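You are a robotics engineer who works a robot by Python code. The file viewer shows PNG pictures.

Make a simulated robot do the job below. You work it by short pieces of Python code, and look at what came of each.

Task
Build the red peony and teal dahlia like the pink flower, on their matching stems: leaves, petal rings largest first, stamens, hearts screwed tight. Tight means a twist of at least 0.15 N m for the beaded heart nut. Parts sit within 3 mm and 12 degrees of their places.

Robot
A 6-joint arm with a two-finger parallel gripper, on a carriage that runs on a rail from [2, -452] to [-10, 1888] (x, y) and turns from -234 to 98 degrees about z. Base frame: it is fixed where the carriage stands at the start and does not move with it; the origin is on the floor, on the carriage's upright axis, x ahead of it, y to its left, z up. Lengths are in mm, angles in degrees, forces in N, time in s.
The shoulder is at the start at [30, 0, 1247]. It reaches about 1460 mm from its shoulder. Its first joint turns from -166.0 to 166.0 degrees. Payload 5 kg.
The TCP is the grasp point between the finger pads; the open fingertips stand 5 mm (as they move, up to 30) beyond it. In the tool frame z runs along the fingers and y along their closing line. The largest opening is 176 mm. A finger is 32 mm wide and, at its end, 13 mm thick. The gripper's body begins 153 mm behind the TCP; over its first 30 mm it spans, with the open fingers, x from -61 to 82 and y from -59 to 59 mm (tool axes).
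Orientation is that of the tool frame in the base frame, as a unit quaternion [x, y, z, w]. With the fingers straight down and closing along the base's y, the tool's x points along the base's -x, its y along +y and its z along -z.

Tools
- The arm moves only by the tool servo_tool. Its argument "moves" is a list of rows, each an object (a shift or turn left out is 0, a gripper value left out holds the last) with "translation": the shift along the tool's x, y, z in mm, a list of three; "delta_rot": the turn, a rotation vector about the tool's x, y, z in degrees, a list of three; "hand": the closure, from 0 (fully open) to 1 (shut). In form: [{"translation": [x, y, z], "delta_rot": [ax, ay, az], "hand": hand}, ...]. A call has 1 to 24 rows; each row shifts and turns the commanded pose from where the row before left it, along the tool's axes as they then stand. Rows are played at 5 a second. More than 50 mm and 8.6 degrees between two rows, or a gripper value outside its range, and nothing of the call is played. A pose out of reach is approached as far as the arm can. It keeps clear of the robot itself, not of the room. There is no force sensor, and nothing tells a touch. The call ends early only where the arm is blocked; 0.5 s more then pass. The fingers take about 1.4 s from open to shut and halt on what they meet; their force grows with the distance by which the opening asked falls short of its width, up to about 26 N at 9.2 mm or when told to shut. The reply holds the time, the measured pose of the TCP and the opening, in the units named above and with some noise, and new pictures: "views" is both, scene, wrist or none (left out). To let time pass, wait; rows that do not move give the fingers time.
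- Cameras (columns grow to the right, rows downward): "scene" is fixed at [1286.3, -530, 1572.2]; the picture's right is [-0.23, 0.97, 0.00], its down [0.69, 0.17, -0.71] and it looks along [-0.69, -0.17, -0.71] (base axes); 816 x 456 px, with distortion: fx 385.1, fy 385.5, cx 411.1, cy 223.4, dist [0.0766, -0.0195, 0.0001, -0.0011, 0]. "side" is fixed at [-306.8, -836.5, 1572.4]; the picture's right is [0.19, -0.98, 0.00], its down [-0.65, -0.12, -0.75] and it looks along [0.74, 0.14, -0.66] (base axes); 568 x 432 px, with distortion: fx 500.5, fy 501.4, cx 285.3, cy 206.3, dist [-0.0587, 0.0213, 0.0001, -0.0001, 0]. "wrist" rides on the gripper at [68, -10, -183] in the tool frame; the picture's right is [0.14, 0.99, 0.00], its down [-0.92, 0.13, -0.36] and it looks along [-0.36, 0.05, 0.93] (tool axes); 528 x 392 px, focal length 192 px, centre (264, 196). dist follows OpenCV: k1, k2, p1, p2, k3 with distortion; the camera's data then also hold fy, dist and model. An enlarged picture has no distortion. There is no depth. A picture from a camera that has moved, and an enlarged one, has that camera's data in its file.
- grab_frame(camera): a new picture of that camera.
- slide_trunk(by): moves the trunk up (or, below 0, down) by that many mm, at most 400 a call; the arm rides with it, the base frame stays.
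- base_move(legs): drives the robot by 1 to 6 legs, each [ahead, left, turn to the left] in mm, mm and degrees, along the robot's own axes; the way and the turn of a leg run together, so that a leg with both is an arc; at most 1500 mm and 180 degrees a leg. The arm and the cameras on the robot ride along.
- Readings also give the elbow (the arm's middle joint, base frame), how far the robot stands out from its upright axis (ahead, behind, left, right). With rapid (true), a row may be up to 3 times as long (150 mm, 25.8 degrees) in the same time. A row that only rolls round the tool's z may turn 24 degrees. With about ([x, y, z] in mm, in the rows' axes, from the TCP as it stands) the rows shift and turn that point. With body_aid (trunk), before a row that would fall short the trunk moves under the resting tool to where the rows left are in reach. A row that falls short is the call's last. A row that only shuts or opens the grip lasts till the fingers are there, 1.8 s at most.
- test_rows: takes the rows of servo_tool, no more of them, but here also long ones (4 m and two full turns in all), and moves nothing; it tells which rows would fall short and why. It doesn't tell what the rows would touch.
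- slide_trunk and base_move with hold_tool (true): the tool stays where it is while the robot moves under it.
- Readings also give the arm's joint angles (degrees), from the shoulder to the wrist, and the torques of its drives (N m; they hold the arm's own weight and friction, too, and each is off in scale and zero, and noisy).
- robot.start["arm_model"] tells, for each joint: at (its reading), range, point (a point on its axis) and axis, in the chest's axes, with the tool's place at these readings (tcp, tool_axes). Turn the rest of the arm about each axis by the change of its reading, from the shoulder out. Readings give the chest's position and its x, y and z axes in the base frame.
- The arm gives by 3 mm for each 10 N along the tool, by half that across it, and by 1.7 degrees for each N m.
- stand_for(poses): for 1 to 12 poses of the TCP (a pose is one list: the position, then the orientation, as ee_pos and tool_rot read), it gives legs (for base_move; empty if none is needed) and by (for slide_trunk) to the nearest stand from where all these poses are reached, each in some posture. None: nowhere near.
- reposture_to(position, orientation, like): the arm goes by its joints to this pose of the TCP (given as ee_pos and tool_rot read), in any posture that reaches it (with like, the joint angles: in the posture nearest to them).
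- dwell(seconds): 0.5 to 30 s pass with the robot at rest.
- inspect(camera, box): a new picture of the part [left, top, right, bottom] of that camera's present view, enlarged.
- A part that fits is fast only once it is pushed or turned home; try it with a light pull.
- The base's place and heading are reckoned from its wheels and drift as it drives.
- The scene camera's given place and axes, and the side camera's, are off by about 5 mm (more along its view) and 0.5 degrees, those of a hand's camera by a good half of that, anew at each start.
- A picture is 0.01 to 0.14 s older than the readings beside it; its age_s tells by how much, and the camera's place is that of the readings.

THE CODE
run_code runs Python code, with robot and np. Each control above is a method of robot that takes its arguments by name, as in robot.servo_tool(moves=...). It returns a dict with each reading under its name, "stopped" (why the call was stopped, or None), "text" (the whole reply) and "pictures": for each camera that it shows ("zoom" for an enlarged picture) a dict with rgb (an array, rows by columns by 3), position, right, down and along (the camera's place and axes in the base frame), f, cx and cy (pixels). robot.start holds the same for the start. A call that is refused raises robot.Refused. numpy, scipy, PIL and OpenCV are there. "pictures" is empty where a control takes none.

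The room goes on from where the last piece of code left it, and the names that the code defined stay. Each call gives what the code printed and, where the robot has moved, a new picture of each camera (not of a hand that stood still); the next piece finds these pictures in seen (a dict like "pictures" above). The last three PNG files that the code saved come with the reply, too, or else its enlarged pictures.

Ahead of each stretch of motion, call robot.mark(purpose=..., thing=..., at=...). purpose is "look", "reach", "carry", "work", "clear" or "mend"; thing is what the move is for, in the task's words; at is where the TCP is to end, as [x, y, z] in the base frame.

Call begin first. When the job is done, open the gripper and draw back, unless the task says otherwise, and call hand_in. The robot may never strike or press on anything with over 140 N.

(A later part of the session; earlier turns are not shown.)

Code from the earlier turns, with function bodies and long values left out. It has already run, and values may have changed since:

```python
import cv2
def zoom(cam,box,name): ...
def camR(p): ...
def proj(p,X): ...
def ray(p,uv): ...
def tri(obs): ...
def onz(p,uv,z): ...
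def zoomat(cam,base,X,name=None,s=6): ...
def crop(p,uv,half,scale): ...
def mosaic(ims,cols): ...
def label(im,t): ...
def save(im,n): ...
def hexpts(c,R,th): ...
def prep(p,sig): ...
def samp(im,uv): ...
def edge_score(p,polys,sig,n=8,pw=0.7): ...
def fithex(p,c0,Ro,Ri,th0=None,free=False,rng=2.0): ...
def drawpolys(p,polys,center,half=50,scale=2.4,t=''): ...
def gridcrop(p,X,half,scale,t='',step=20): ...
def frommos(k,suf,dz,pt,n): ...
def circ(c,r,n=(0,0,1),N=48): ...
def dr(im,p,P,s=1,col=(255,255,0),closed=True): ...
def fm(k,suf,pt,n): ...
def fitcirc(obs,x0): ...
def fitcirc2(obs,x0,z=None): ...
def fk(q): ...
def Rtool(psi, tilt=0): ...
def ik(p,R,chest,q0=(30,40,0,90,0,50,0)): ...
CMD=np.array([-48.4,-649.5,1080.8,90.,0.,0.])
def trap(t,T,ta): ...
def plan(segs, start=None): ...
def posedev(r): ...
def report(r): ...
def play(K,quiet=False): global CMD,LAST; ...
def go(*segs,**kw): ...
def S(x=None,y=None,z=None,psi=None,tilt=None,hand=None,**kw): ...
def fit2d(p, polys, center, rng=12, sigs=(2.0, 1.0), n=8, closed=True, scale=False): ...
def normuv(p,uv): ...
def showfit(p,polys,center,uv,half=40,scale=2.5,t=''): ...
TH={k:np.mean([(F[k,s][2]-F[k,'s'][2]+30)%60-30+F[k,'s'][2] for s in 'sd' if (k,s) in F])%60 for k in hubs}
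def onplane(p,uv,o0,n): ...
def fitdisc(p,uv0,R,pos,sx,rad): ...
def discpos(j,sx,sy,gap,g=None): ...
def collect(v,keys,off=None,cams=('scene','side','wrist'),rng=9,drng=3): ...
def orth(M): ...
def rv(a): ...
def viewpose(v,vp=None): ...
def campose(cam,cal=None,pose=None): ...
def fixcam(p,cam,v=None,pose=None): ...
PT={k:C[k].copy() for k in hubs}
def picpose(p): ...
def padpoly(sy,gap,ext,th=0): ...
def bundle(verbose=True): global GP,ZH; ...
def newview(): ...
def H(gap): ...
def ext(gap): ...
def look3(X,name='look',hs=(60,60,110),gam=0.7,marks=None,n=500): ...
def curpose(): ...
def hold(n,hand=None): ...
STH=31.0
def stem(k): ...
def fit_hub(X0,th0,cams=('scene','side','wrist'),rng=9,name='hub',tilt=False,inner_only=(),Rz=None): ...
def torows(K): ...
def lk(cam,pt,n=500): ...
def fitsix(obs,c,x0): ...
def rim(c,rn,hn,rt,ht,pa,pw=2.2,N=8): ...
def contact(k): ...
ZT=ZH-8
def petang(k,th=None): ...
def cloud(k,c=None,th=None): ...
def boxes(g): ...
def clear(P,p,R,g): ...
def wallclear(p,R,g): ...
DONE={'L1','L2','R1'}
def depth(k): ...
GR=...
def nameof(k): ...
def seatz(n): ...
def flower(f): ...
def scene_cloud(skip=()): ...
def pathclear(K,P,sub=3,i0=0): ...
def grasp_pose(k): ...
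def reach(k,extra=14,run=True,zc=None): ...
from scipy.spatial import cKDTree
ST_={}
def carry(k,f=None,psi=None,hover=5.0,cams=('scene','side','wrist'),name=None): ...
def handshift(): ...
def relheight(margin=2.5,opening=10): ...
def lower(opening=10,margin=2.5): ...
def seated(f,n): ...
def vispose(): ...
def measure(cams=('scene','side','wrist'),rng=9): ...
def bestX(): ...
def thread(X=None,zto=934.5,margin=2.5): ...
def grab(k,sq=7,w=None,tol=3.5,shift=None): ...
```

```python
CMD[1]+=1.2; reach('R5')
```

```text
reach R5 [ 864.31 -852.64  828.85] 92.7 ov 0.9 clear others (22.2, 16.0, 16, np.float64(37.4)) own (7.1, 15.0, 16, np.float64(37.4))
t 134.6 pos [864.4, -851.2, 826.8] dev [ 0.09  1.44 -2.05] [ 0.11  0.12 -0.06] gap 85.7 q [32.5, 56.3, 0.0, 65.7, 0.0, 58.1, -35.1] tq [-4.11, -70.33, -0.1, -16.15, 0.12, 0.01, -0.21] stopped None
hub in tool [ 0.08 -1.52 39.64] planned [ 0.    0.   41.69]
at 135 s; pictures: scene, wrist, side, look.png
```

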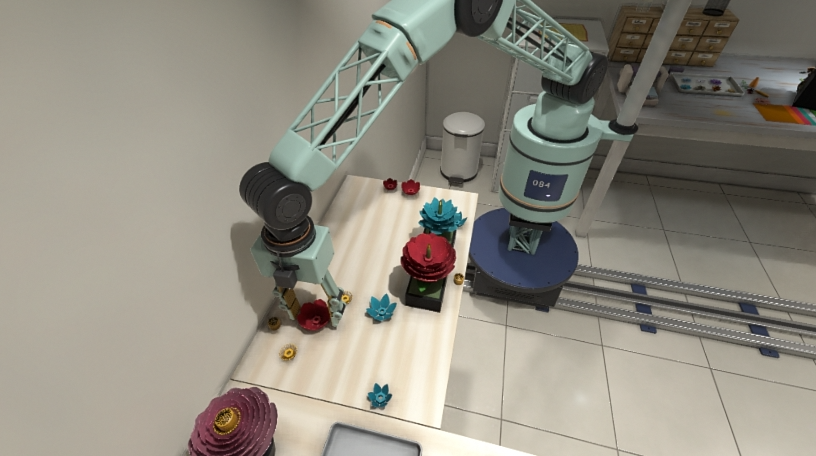

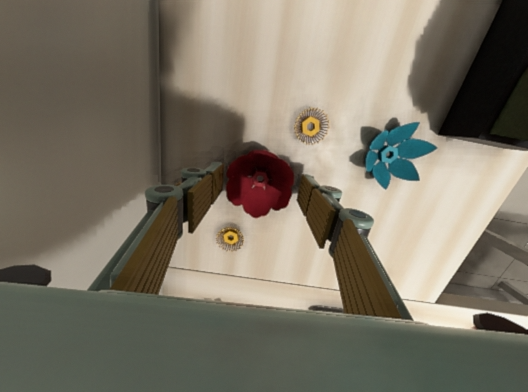

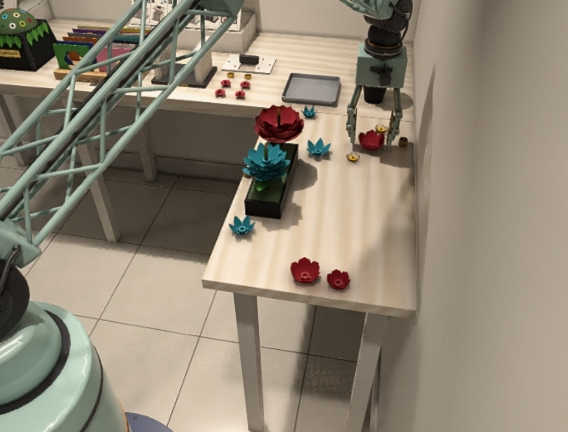

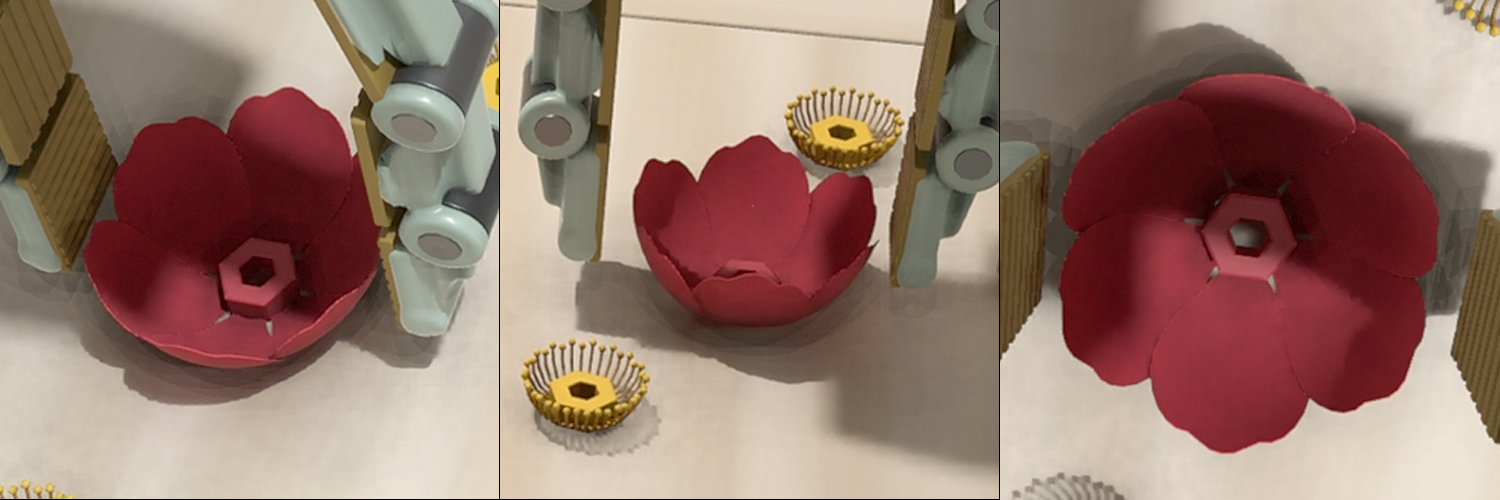

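```python
vispose(); R,pos=curpose(); Wb=fixcam(robot.grab_frame(camera='wrist')['pictures']['wrist'],'wrist',pose=(R,pos))
pw_=fixcam(zoomat('wrist',Wb,np.array([830,-972,ZT]),s=4),'wrist',pose=(R,pos))
im=np.ascontiguousarray((255*(pw_['rgb']/255.)**0.6).astype(np.uint8))
for y in (-965,-970,-975,-980):
    for x in (800,830,860): cv2.circle(im,tuple(np.round(proj(pw_,[x,y,ZT])).astype(int)),1,(255,0,0) if y==-975 else (0,255,255),-1)
grab('R5',shift=np.array([0,-1.0,1.0])); X=carry('R5'); save(im,'wallfoot')
```

```text
visual pose - reading [-0.4   0.32  0.37 -0.04  0.07 -0.01] inliers 11 of 12
t 136.7 pos [863.6, -852.0, 829.5] dev [-0.71  1.64 -0.35] [ 0.11  0.   -0.06] gap 71.7 q [32.6, 56.3, 0.0, 65.6, 0.0, 58.1, -35.2] tq [-3.66, -66.71, -0.92, -14.96, 0.07, 0.12, -0.32] stopped None
expected width 71.8 got 71.7
carry R5 ov 1.0 part clear 8.4 hand clear (28.1, 0.0, 12, np.float64(36.4))
t 139.6 pos [723.9, -623.2, 1008.3] dev [-2.3  -0.19  0.33] [ 0.   -0.23 -0.23] gap 71.7 q [23.7, 29.1, 0.0, 98.9, 0.3, 51.8, -24.8] tq [-3.43, -45.77, 0.4, -15.05, 0.43, 0.28, -0.02] stopped None
visual pose - reading [-0.63  0.61 -0.6   0.1  -0.03  0.03] inliers 7 of 12
   scene xy at z0 [ 721.94 -622.35] ang 30.2 scale 1.005 [] score 2.43
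   side xy at z0 [ 727.04 -622.35] ang 41.6 scale 0.966 [] score 0.8
   wrist xy at z0 [ 724.23 -622.31] ang 30.7 scale 1.007 [ 4.98 -0.19] score 1.96
  hub [ 723.66 -622.22  966.84] res [0.16 0.16] in tool [-0.21  0.3  40.87]
['scene', 'wrist'] [0.16 0.16] offset to stem [-2.59  0.79 14.56] angle -0.3
at 140 s; pictures: scene, wrist, side, col.png, hub.png, wallfoot.png
```

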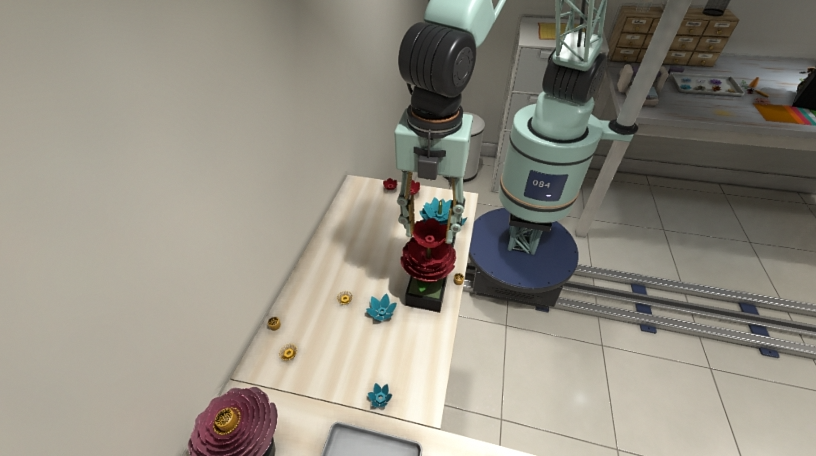

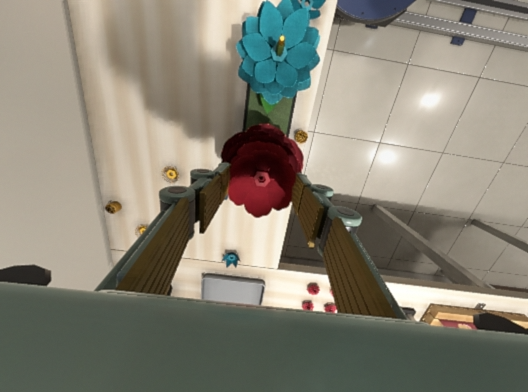

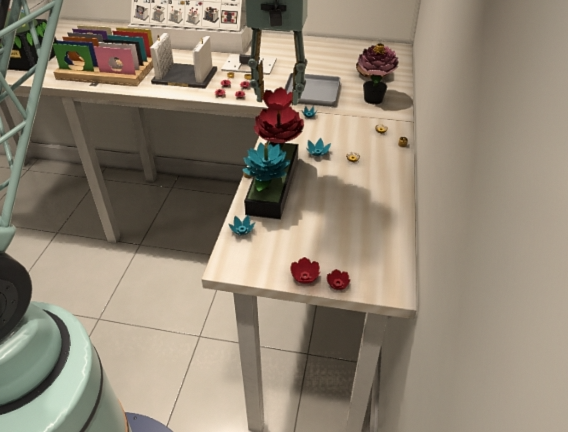

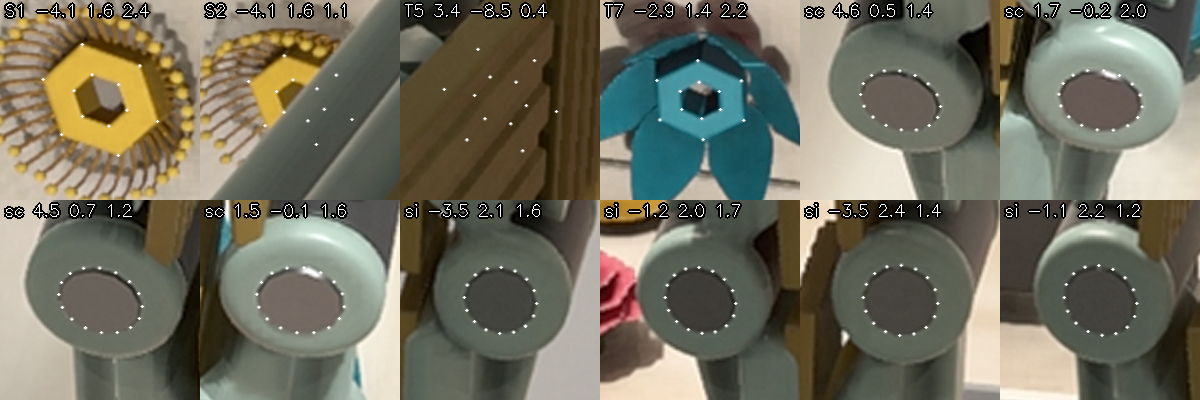

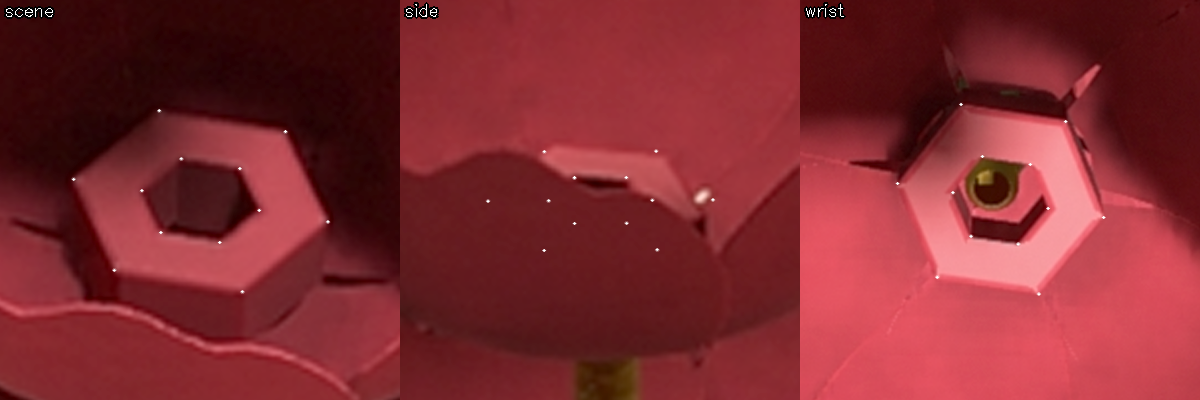

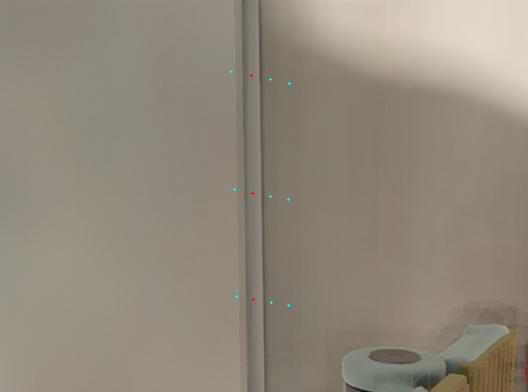

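```python
thread(X+[0.5,-0.2,0]); lower()
```

```text
correct [ 2.09 -0.59] 0.2773429981760813
t 141.6 pos [727.9, -623.1, 972.1] dev [-0.39  0.49  1.46] [ 0.11  0.12 -0.34] gap 71.7 q [23.5, 31.4, 0.0, 100.0, 0.0, 48.8, -24.6] tq [-4.56, -46.97, -0.71, -16.01, 1.09, -0.52, -0.16] stopped None
shift in hand [ 0.16 -0.7 ] 1.38
let go 12.5 mm above its seat
t 142.4 pos [729.9, -623.3, 969.2] dev [ 1.61  0.29 -1.44] [ 0.11  0.   -0.34] gap 82.4 q [23.5, 31.4, 0.0, 100.0, 0.1, 48.6, -24.6] tq [-3.87, -48.57, 0.16, -15.12, 0.33, -0.09, -0.31] stopped None
   scene hub top above its seat -1.0 score 1.4
   side hub top above its seat 3.5 score 0.78
at 142 s; pictures: scene, wrist, side, hand.png, seat.png
```

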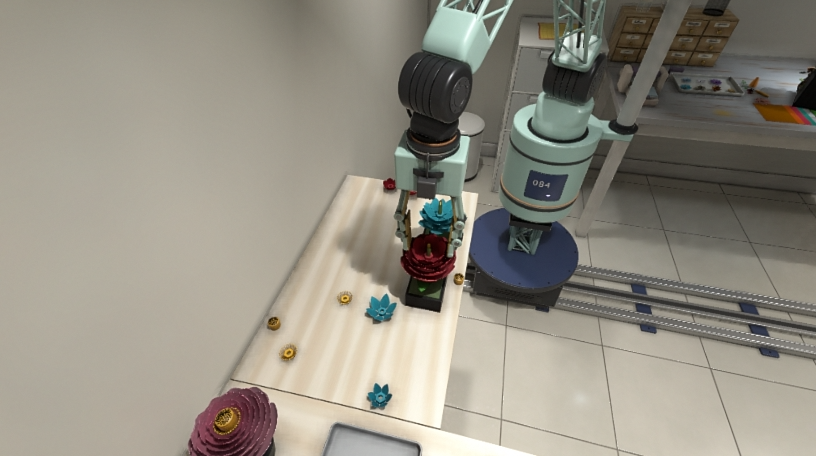

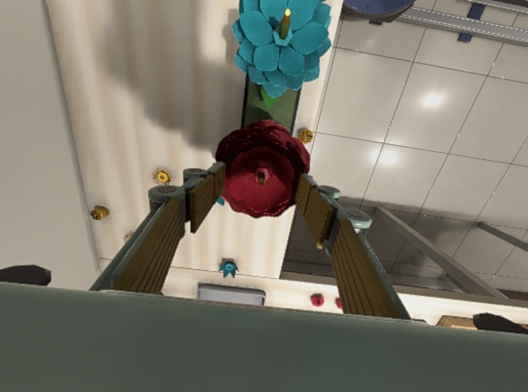

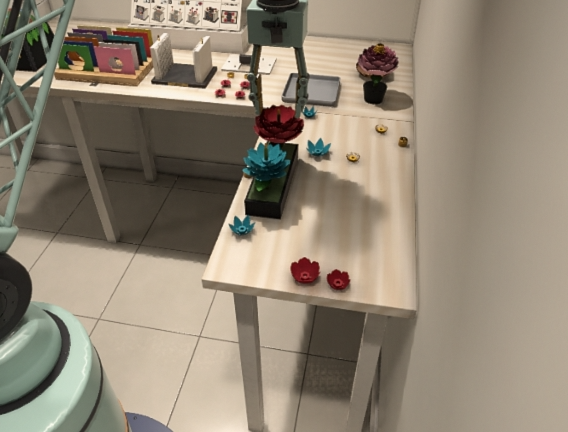

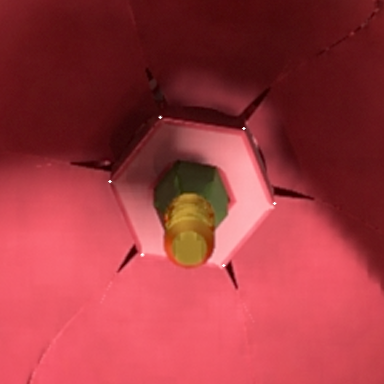

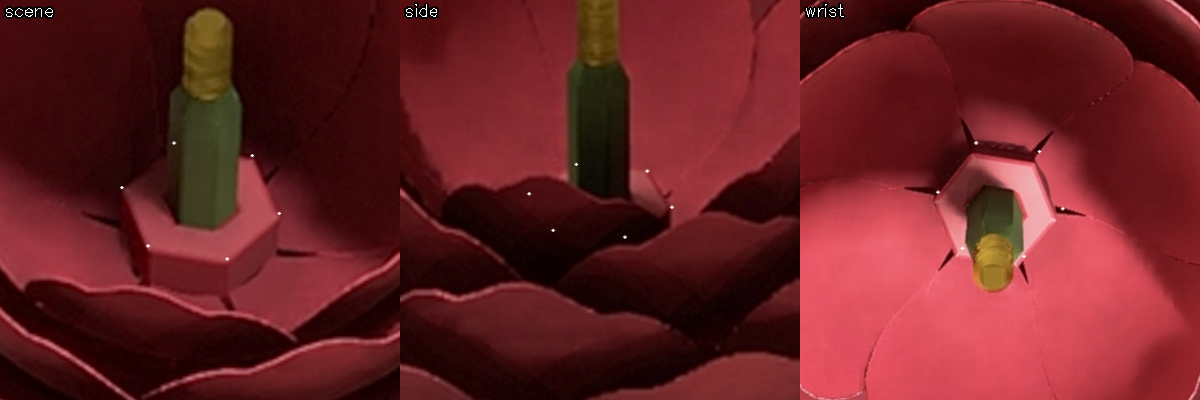

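```python
def carry(k,f=None,psi=None,hover=6.0,name=None,drop=9):
    f=f or k[0]; R0_=Rtool(CMD[3],CMD[4]); ht=R0_.T@(PT[k]-CMD[:3]); ht[1]=0
    psi=GR[k][1] if psi is None else psi
    psi+=((STH-(TH[k]+psi-CMD[3])+30)%60-30)+0.1
    R1_=Rtool(psi,CMD[4]); p=stem(f)+[0,0,8+hover]-R1_@ht
    P=scene_cloud(skip=(k,)); tree=cKDTree(P); own=(np.vstack([cloud(k),circ(PT[k]-[0,0,8],10,N=12)])-PT[k])@R0_+ht
    for ov in (1.0,0.9,0.8,0.7,0.6,0.5,0.4,0.2):
        K=plan([S(z=p[2]+drop),S(p[0],p[1],psi=psi,ov=ov,v=190),S(z=p[2],ov=0.3,v=30)])
        Kf=np.array([np.interp(np.linspace(0,len(K)-1,(len(K)-1)*3+1),np.arange(len(K)),K[:,i]) for i in range(6)]).T
        d=np.array([tree.query(q[:3]+own@Rtool(q[3],q[4]).T)[0].min() for q in Kf]); Kg=K.copy(); Kg[:,5]=H(ST_['w']); a_=pathclear(Kg,P)
        a0=clear(P,CMD[:3],R0_,ST_['w'])
        if d.min()>=min(d[0]-1,d[-1]-1.5,8) and d[:len(d)*2//3].min()>=min(d[0]-1,10) and a_[0]>=min(a0-1,8): break
    print('carry',k,'ov',ov,'part clear',d.min().round(1),'hand clear',a_)
    robot.mark(purpose='carry',thing=name or nameof(k),at=[float(v) for v in (p+[0,0,seatz(int(k[1]) if k[0]!='S' else 8)-stem(f)[2]-8-hover])])
    r=play(K); DONE.add(k); ST_.update(k=k,f=f,ht=ht)
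    return measure()
def refine():
    X=ST_['X']; d=X-stem(ST_['f'])
    if np.hypot(*d[:2])<1.3: return X
    go(S(CMD[0]-0.8*d[0],CMD[1]-0.8*d[1],CMD[2]-max(d[2]-10.5,0),T=0.4)); return measure()
CMD[0]+=0.5; reach('T5')
```

```text
reach T5 [ 808.81 -713.27  826.27] 87.0 ov 0.6 clear others (8.9, 4.7, 10, np.float64(176.7)) own (7.0, 9.0, 10, np.float64(176.7))
t 144.8 pos [806.6, -713.1, 826.2] dev [-2.21  0.17 -0.07] [ 0.12  0.23 -0.1 ] gap 76.6 q [26.9, 46.9, 0.0, 88.1, 0.0, 45.2, -23.9] tq [-3.64, -59.9, -2.25, -12.05, -0.02, 0.17, -0.12] stopped None
hub in tool [-2.38 -0.13 39.01] planned [ 0.    0.   39.09]
at 145 s; pictures: scene, wrist, side, look.png
```

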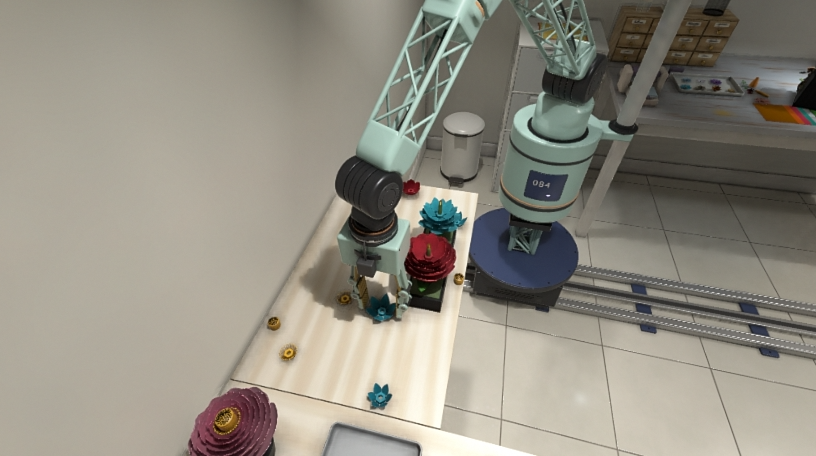

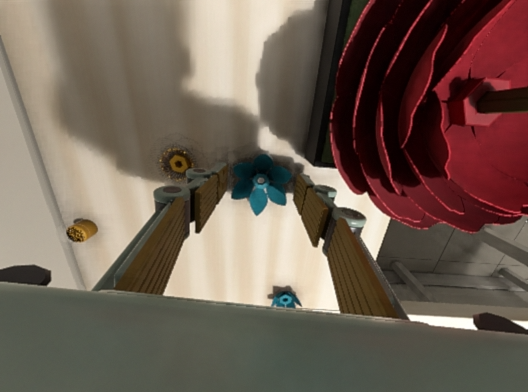

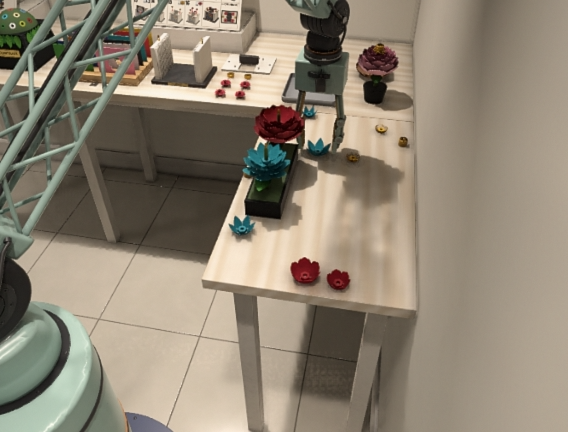

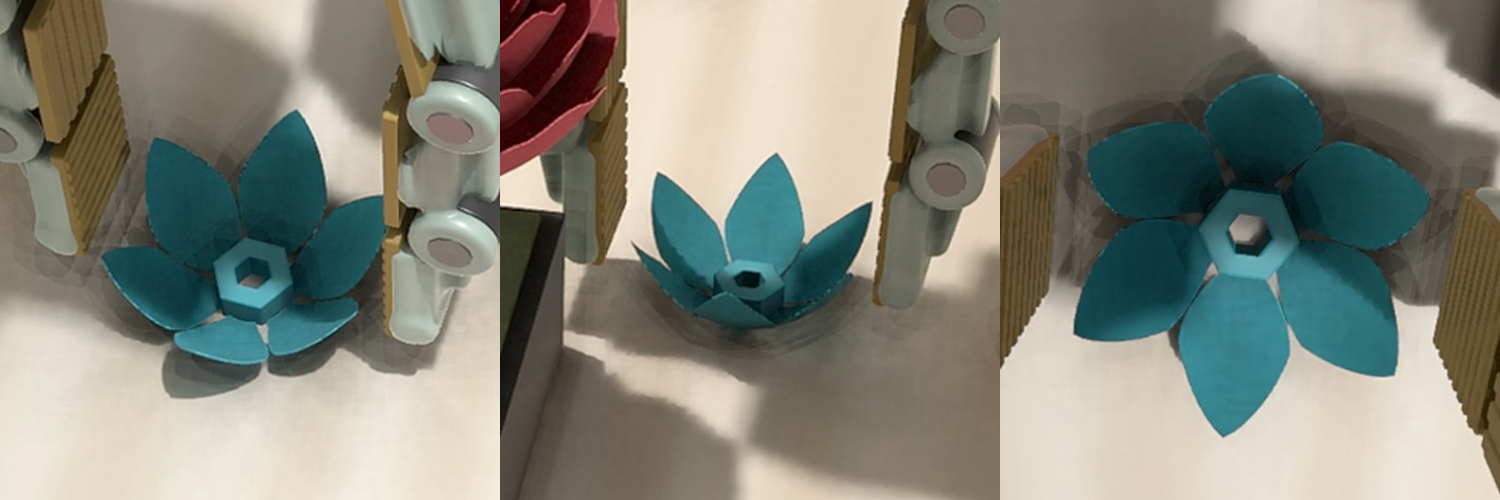

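```python
CMD[0]-=1.0; grab('T5',shift=np.array([1.0,0,0])); X=carry('T5'); X=refine()
```

```text
t 146.5 pos [807.2, -712.6, 826.6] dev [-1.61  0.67  0.33] [ 0.    0.11 -0.1 ] gap 62.4 q [26.8, 47.0, 0.0, 88.0, 0.0, 45.2, -23.8] tq [-4.21, -59.31, -1.16, -13.54, 0.1, 0.18, -0.1] stopped None
expected width 62.2 got 62.4
carry T5 ov 0.7 part clear 13.0 hand clear (10.5, 4.3, 14, np.float64(176.7))
t 149.7 pos [580.6, -623.0, 1004.5] dev [ 0.34  1.01 -0.86] [-0.23  0.11 -0.53] gap 62.4 q [28.7, 20.2, 0.0, 115.6, -0.4, 44.2, -29.1] tq [-3.05, -35.14, -0.35, -12.69, 0.14, 0.09, -0.2] stopped None
visual pose - reading [-0.01  0.17  0.04 -0.09  0.01 -0.06] inliers 9 of 10
   scene xy at z0 [ 581.49 -622.79] ang 30.3 scale 1.003 [] score 2.24
   side xy at z0 [ 583.43 -622.51] ang 31.4 scale 0.991 [] score 2.78
   wrist xy at z0 [ 582.59 -622.91] ang 29.9 scale 1.006 [0.5  0.21] score 1.91
  hub [ 582.35 -622.81  966.19] res [0.13 0.13] in tool [-1.85  0.22 38.35]
['scene', 'side', 'wrist'] [0.12 0.02 0.14] offset to stem [ 2.09  1.22 13.92] angle -1.1
t 150.5 pos [579.1, -625.1, 1002.3] dev [ 0.51 -0.12  0.35] [-0.23  0.11 -0.53] gap 62.4 q [28.9, 20.3, 0.0, 115.8, -0.4, 43.9, -29.3] tq [-4.96, -33.69, -1.26, -12.88, 0.17, 0.02, -0.14] stopped None
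visual pose - reading [-0.16  0.16 -0.03 -0.28 -0.03 -0.49] inliers 7 of 10
   scene xy at z0 [ 580.53 -624.66] ang 29.4 scale 1.001 [] score 2.23
   side xy at z0 [ 581.6  -624.52] ang 29.9 scale 0.994 [] score 2.74
   wrist xy at z0 [ 580.99 -625.19] ang 29.5 scale 1.008 [0.68 0.82] score 1.98
  hub [ 580.87 -624.91  963.46] res [0.29 0.29] in tool [-1.99  0.38 38.81]
['scene', 'side', 'wrist'] [0.23 0.16 0.37] offset to stem [ 0.65 -0.82 11.3 ] angle -1.5
at 151 s; pictures: scene, wrist, side, col.png, hub.png
```

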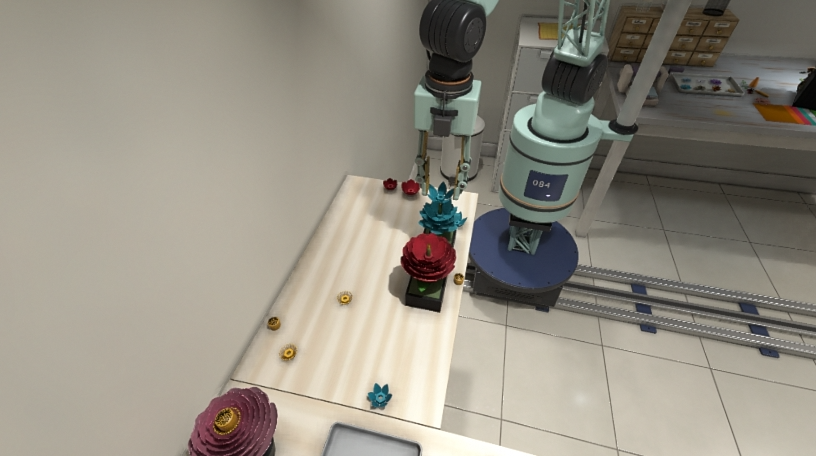

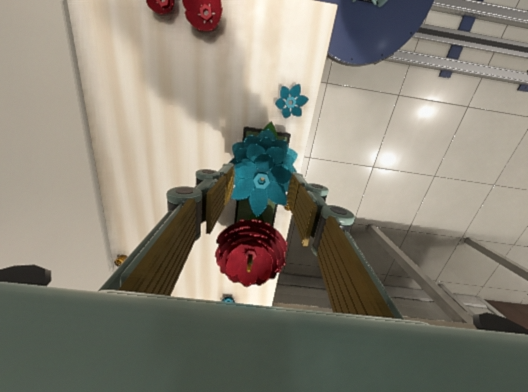

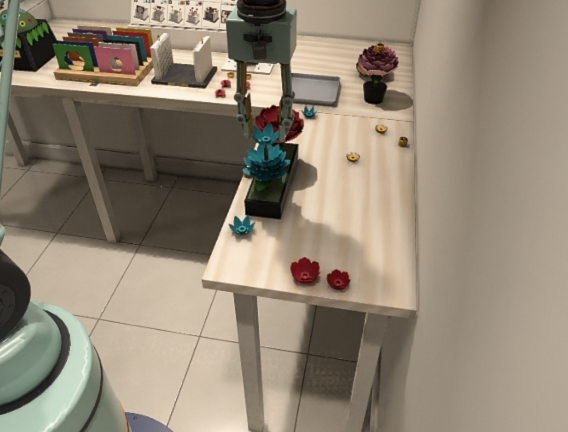

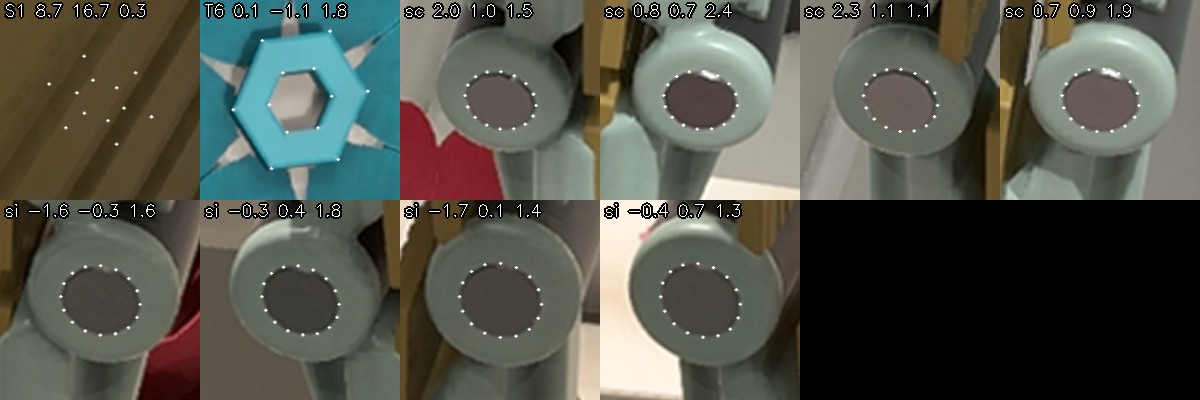

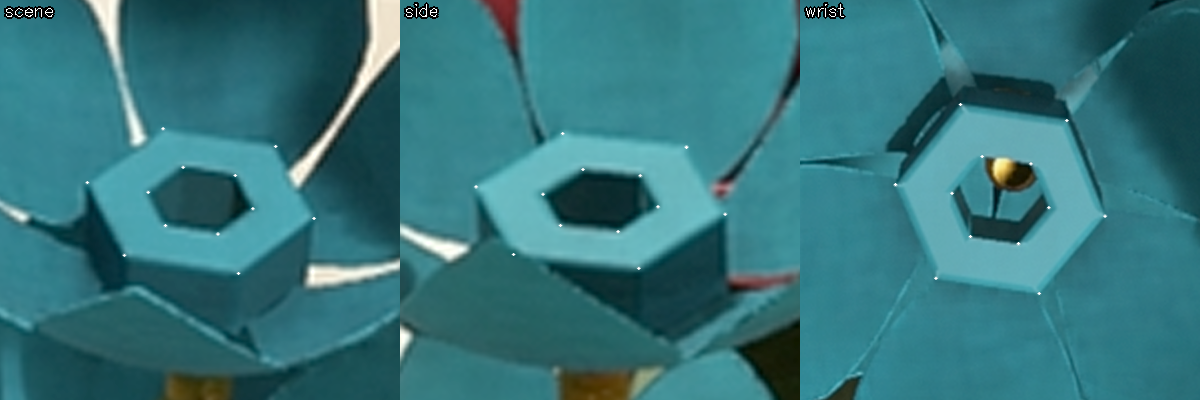

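```python
def soft(X,g=0.4):
    s=stem(ST_['f']); return np.r_[s[:2]+g*(X[:2]-s[:2]),X[2]]
thread(soft(X)); lower()
```

```text
correct [-0.26  0.33] 1.4607378219400786
t 152.2 pos [577.8, -623.7, 974.1] dev [-0.53  0.96  1.23] [-0.1  -0.69 -0.38] gap 62.4 q [29.2, 21.8, 0.0, 117.8, 0.3, 39.8, -31.6] tq [-2.95, -35.44, 0.08, -11.83, -0.27, 0.7, -0.04] stopped None
shift in hand [ 0.05 -0.05] 1.71
let go 6.5 mm above its seat
t 153.3 pos [579.2, -623.7, 961.4] dev [ 0.87  0.96 -0.48] [-0.1  -0.46 -0.38] gap 62.4 q [29.2, 22.6, 0.0, 118.3, 0.3, 38.6, -31.6] tq [-4.88, -35.91, -0.72, -11.14, -0.37, 0.81, -0.23] stopped None
t 154.0 pos [578.2, -623.5, 961.7] dev [-0.13  1.16 -0.18] [-0.11 -0.23 -0.15] gap 72.4 q [29.1, 22.7, 0.0, 118.2, 0.0, 38.9, -31.5] tq [-3.66, -36.87, 0.01, -12.33, 0.11, 0.18, -0.17] stopped None
   scene hub top above its seat -0.75 score 1.42
   side hub top above its seat 0.5 score 1.54
at 154 s; pictures: scene, wrist, side, hand.png, seat.png
```

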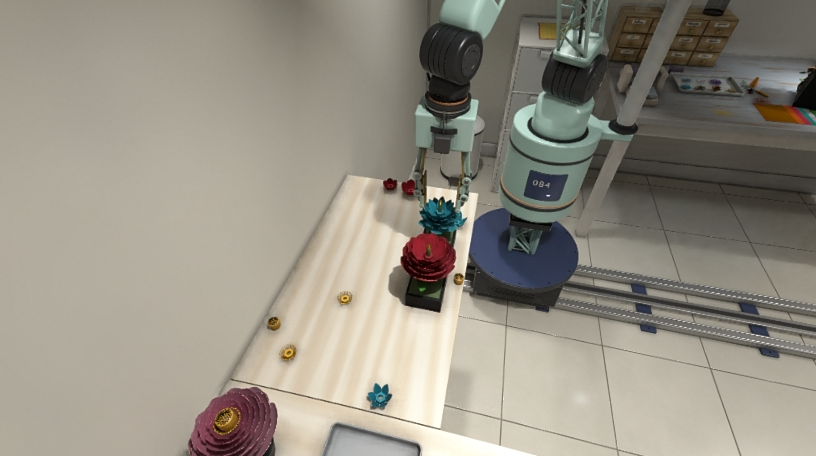

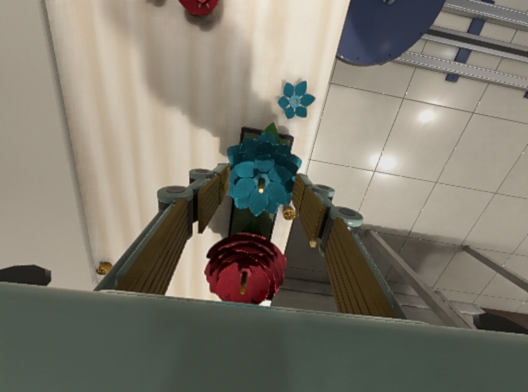

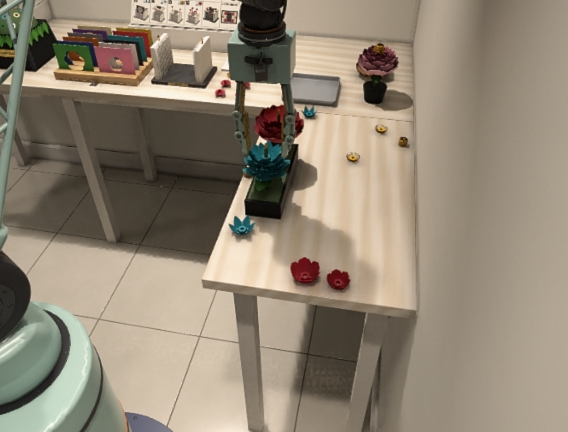

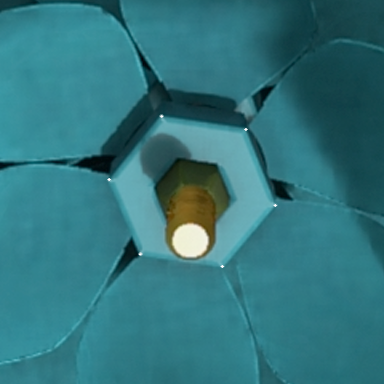

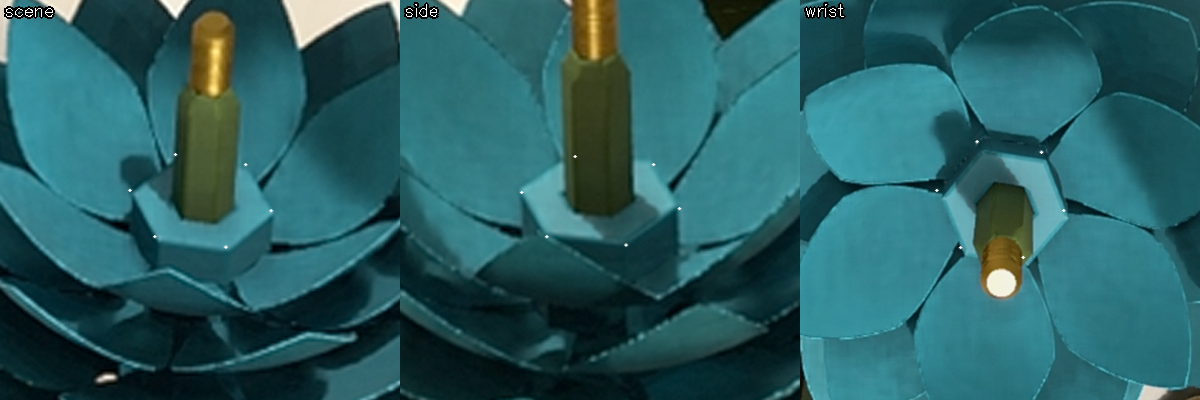

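```python
DEP={'R6':9.0,'R7':3.0,'T6':8.5,'T7':6.0}
def depth(k):
    if k in DEP: return DEP[k]
    w,hc,_=contact(k); return max(hc-(9 if k[0]=='T' else 10),-5.5)
CMD[1]+=0.6; reach('R6')
```

```text
reach R6 [ 367.44 -749.6   825.96] 162.4 ov 0.9 clear others (23.9, 3.0, 15, np.float64(137.2)) own (7.0, 14.3, 15, np.float64(137.2))
t 157.4 pos [368.4, -749.7, 825.0] dev [ 0.96 -0.1  -0.96] [ 0.3  -0.21 -0.37] gap 72.4 q [52.2, 29.6, 0.0, 132.7, 1.0, 17.8, -125.3] tq [-4.62, -38.19, 0.94, -6.59, 0.18, 0.11, -0.33] stopped None
hub in tool [ 0.43  1.01 37.84] planned [ 0.   0.  38.8]
at 157 s; pictures: scene, wrist, side, look.png
```

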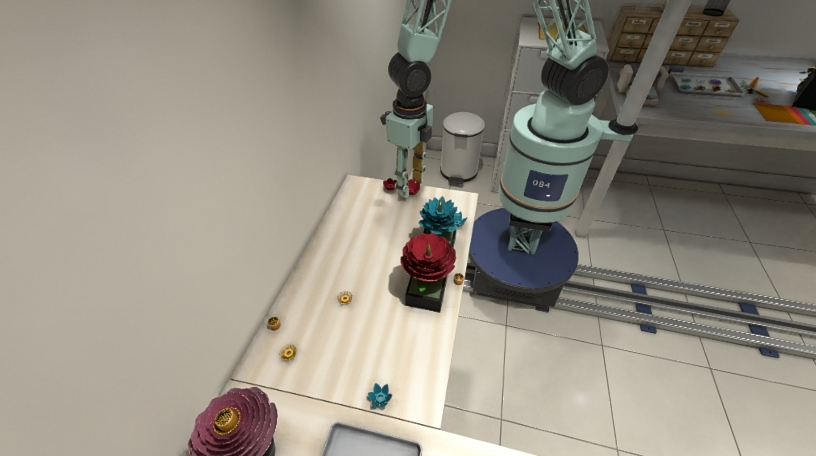

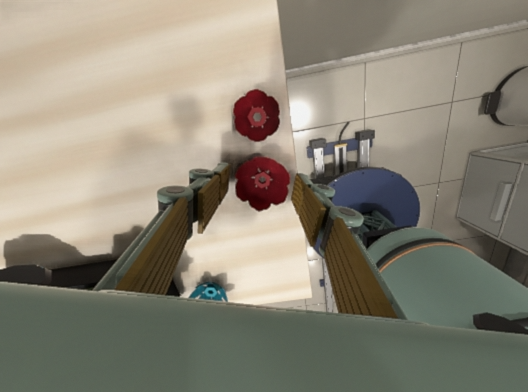

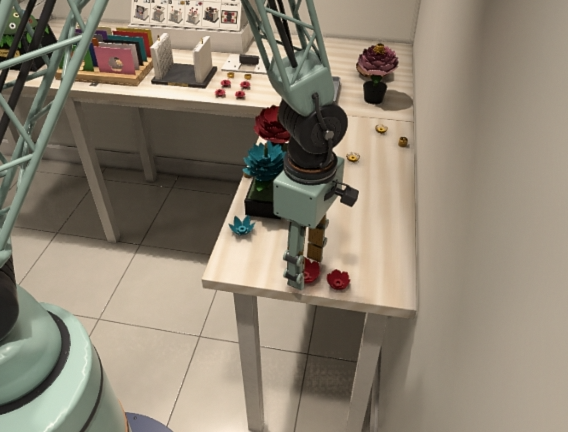

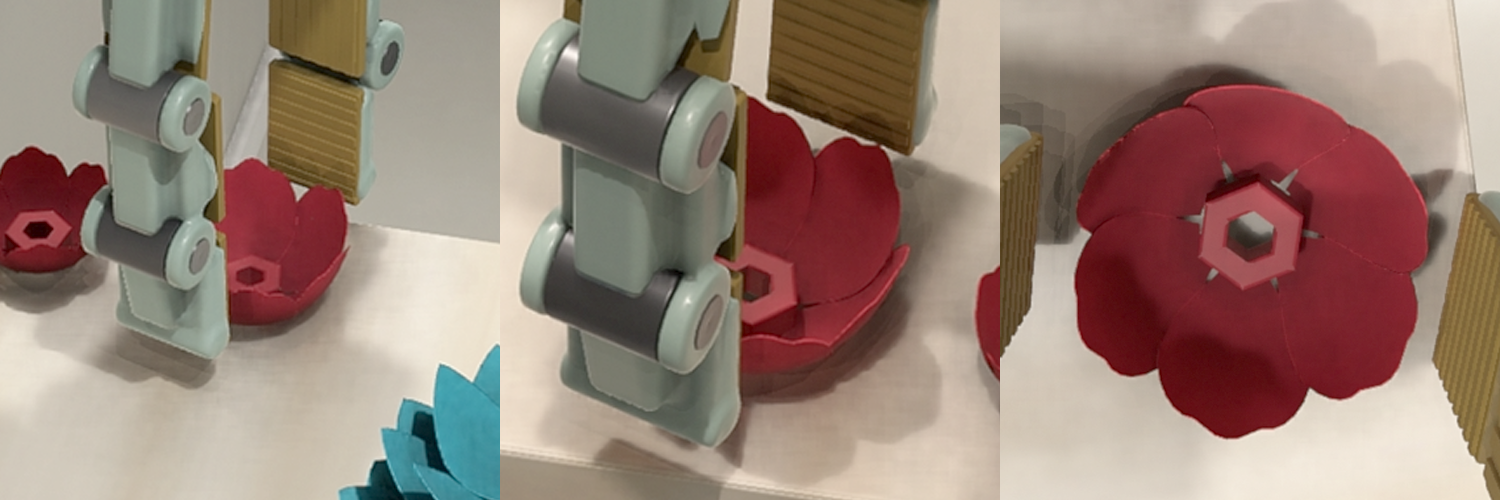

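```python
grab('R6'); X=carry('R6')
```

```text
t 158.7 pos [368.3, -749.7, 825.2] dev [ 0.86 -0.1  -0.76] [ 0.2  -0.28 -0.37] gap 58.7 q [52.2, 29.5, 0.0, 132.7, 1.0, 17.7, -125.3] tq [-4.64, -37.04, -0.61, -6.06, 0.38, 0.35, -0.17] stopped None
expected width 59.1 got 58.7
carry R6 ov 1.0 part clear 13.0 hand clear (30.0, 0.0, 18, np.float64(137.2))
t 162.5 pos [726.1, -624.7, 1005.2] dev [-0.14 -1.69  0.12] [-0.28  0.16 -0.25] gap 58.7 q [23.5, 29.6, 0.0, 98.4, -0.2, 52.0, -54.3] tq [-3.51, -47.84, 0.77, -15.14, 0.42, 0.16, -0.17] stopped None
visual pose - reading [ 0.41  0.58 -0.51  0.14 -0.11  0.11] inliers 7 of 12
   scene xy at z0 [ 725.05 -624.03] ang 29.9 scale 0.997 [] score 2.18
   side xy at z0 [ 728.43 -623.16] ang 30.0 scale 0.962 [] score 1.48
   wrist xy at z0 [ 726.78 -623.89] ang 29.9 scale 1.019 [-1.2   3.94] score 2.28
  hub [ 726.4  -623.97  967.28] res [0.17 0.17] in tool [-0.06  0.25 37.4 ]
['scene', 'wrist'] [0.17 0.17] offset to stem [ 0.16 -0.96 15.01] angle -1.1
at 163 s; pictures: scene, wrist, side, col.png, hub.png
```

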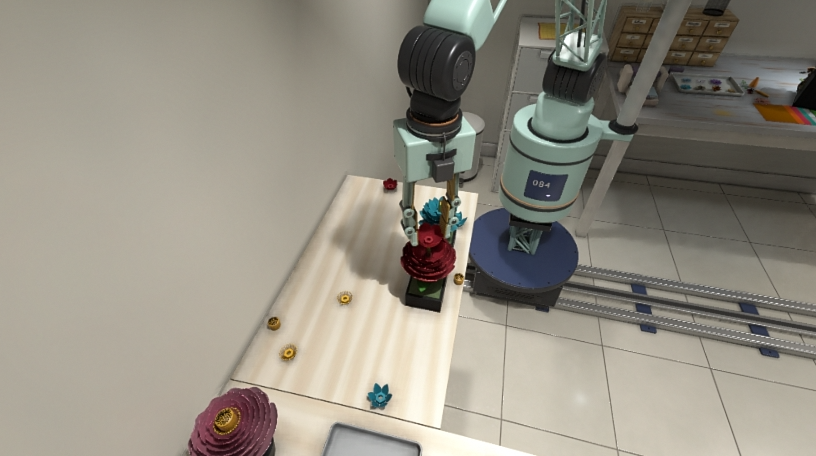

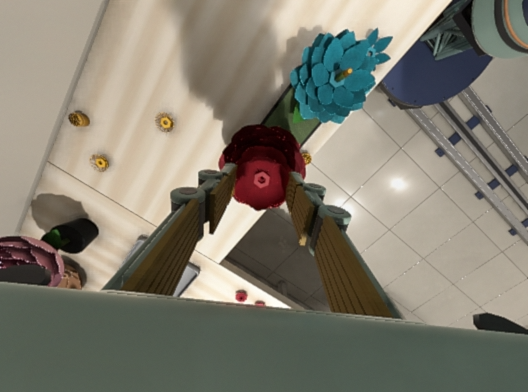

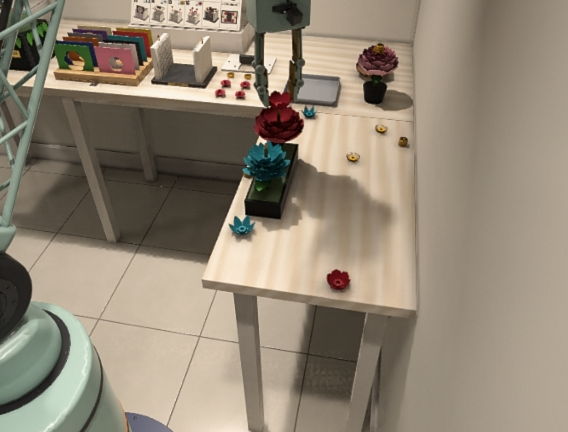

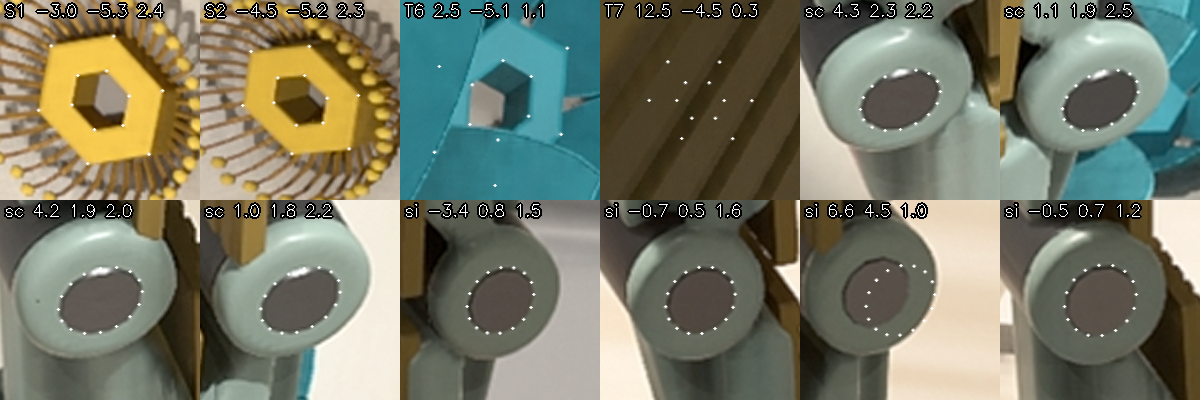

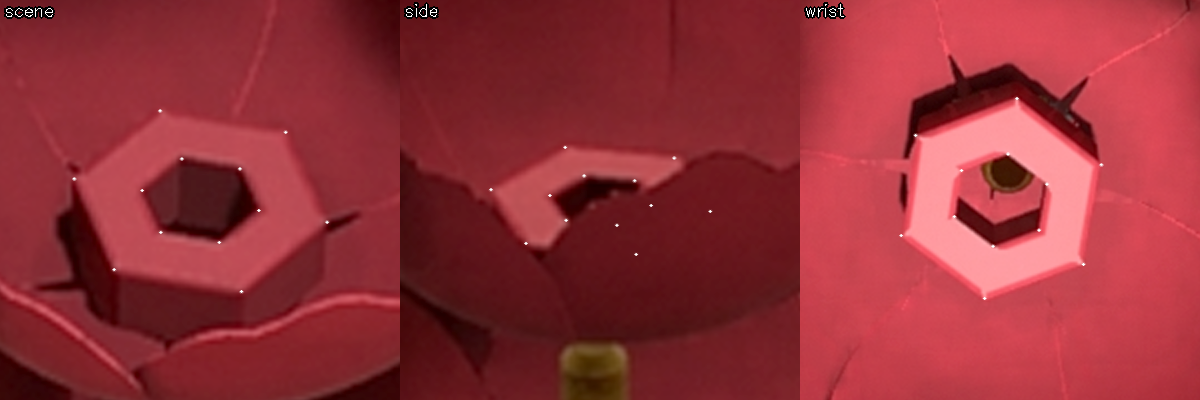

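```python
thread(soft(X,0.6)); lower()
```

```text
correct [-0.1   0.58] 1.1082456910647522
t 164.1 pos [726.2, -622.1, 977.0] dev [0.05 0.33 1.19] [-0.22 -0.06 -0.16] gap 58.7 q [23.5, 30.8, 0.0, 100.2, -0.2, 48.8, -55.3] tq [-3.54, -45.95, -1.06, -12.57, 0.1, 1.48, 0.02] stopped None
shift in hand [-0.11 -0.07] 2.0
let go 13.0 mm above its seat
t 164.8 pos [725.5, -622.6, 975.5] dev [-0.65 -0.17 -0.31] [-0.16 -0.28 -0.3 ] gap 69.1 q [23.5, 30.8, 0.0, 100.4, -0.1, 48.5, -55.4] tq [-4.32, -46.48, 1.0, -13.16, -0.06, 0.26, -0.3] stopped None
   scene hub top above its seat -0.5 score 1.31
   side hub top above its seat 0.25 score 0.91
at 165 s; pictures: scene, wrist, side, hand.png, seat.png
```

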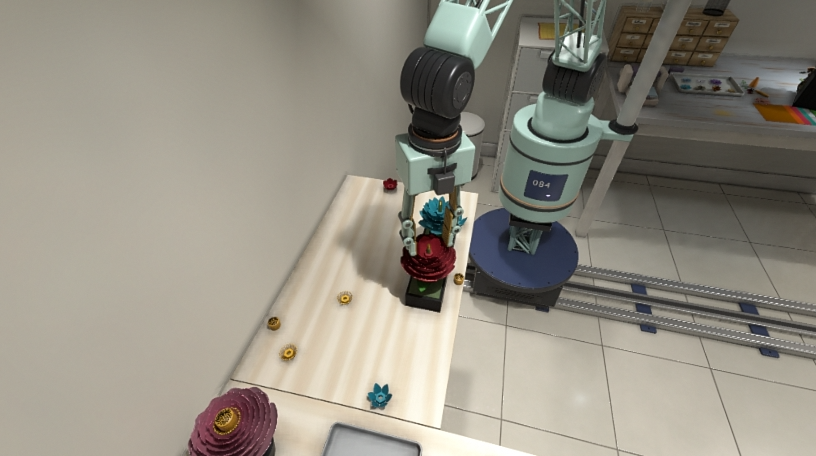

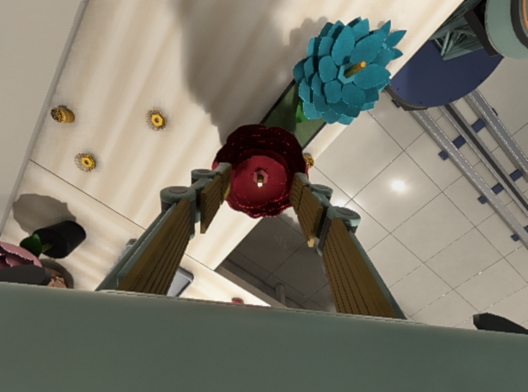

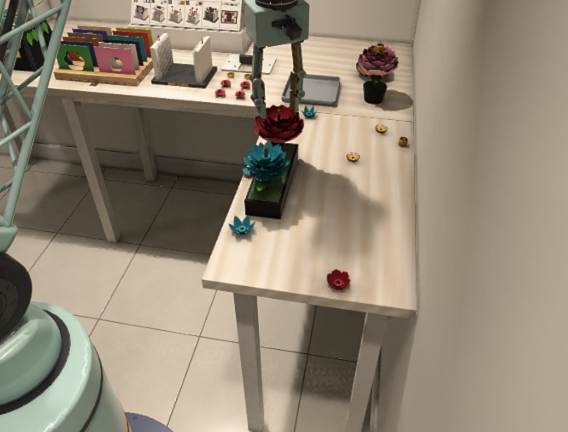

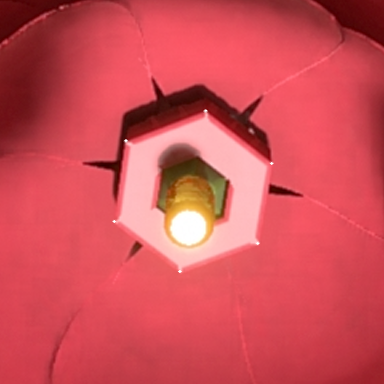

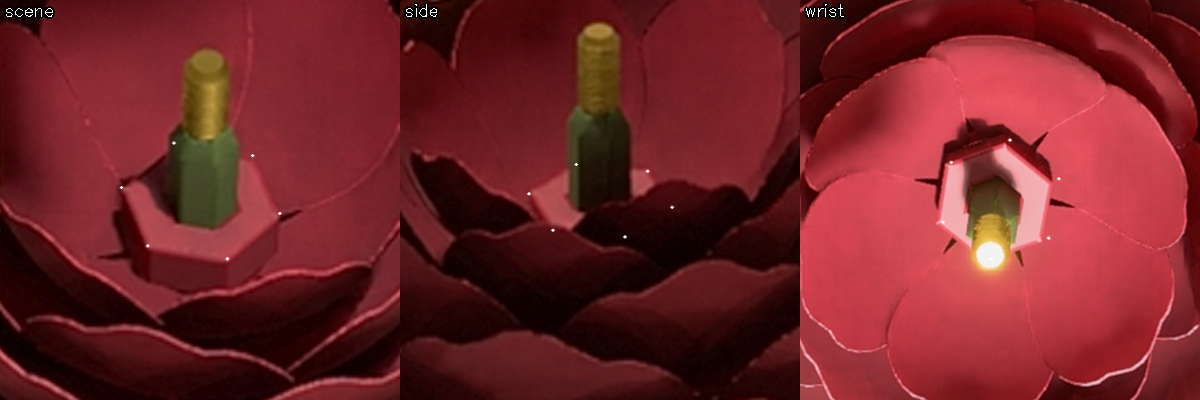

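```python
reach('T6')
```

```text
reach T6 [ 475.82 -588.64  825.53] 75.7 ov 0.8 clear others (6.4, 6.3, 12, np.float64(275.3)) own (7.1, 11.0, 12, np.float64(267.6))
t 167.7 pos [476.3, -589.6, 827.0] dev [ 0.48 -0.96  1.47] [ 0.    0.   -0.16] gap 67.1 q [31.1, 28.3, 0.0, 135.9, 0.1, 15.8, -16.7] tq [-5.04, -34.83, -0.16, -3.26, 0.21, 0.5, -0.3] stopped None
hub in tool [ 0.7   0.81 39.83] planned [ 0.    0.   38.37]
at 168 s; pictures: scene, wrist, side, look.png
```

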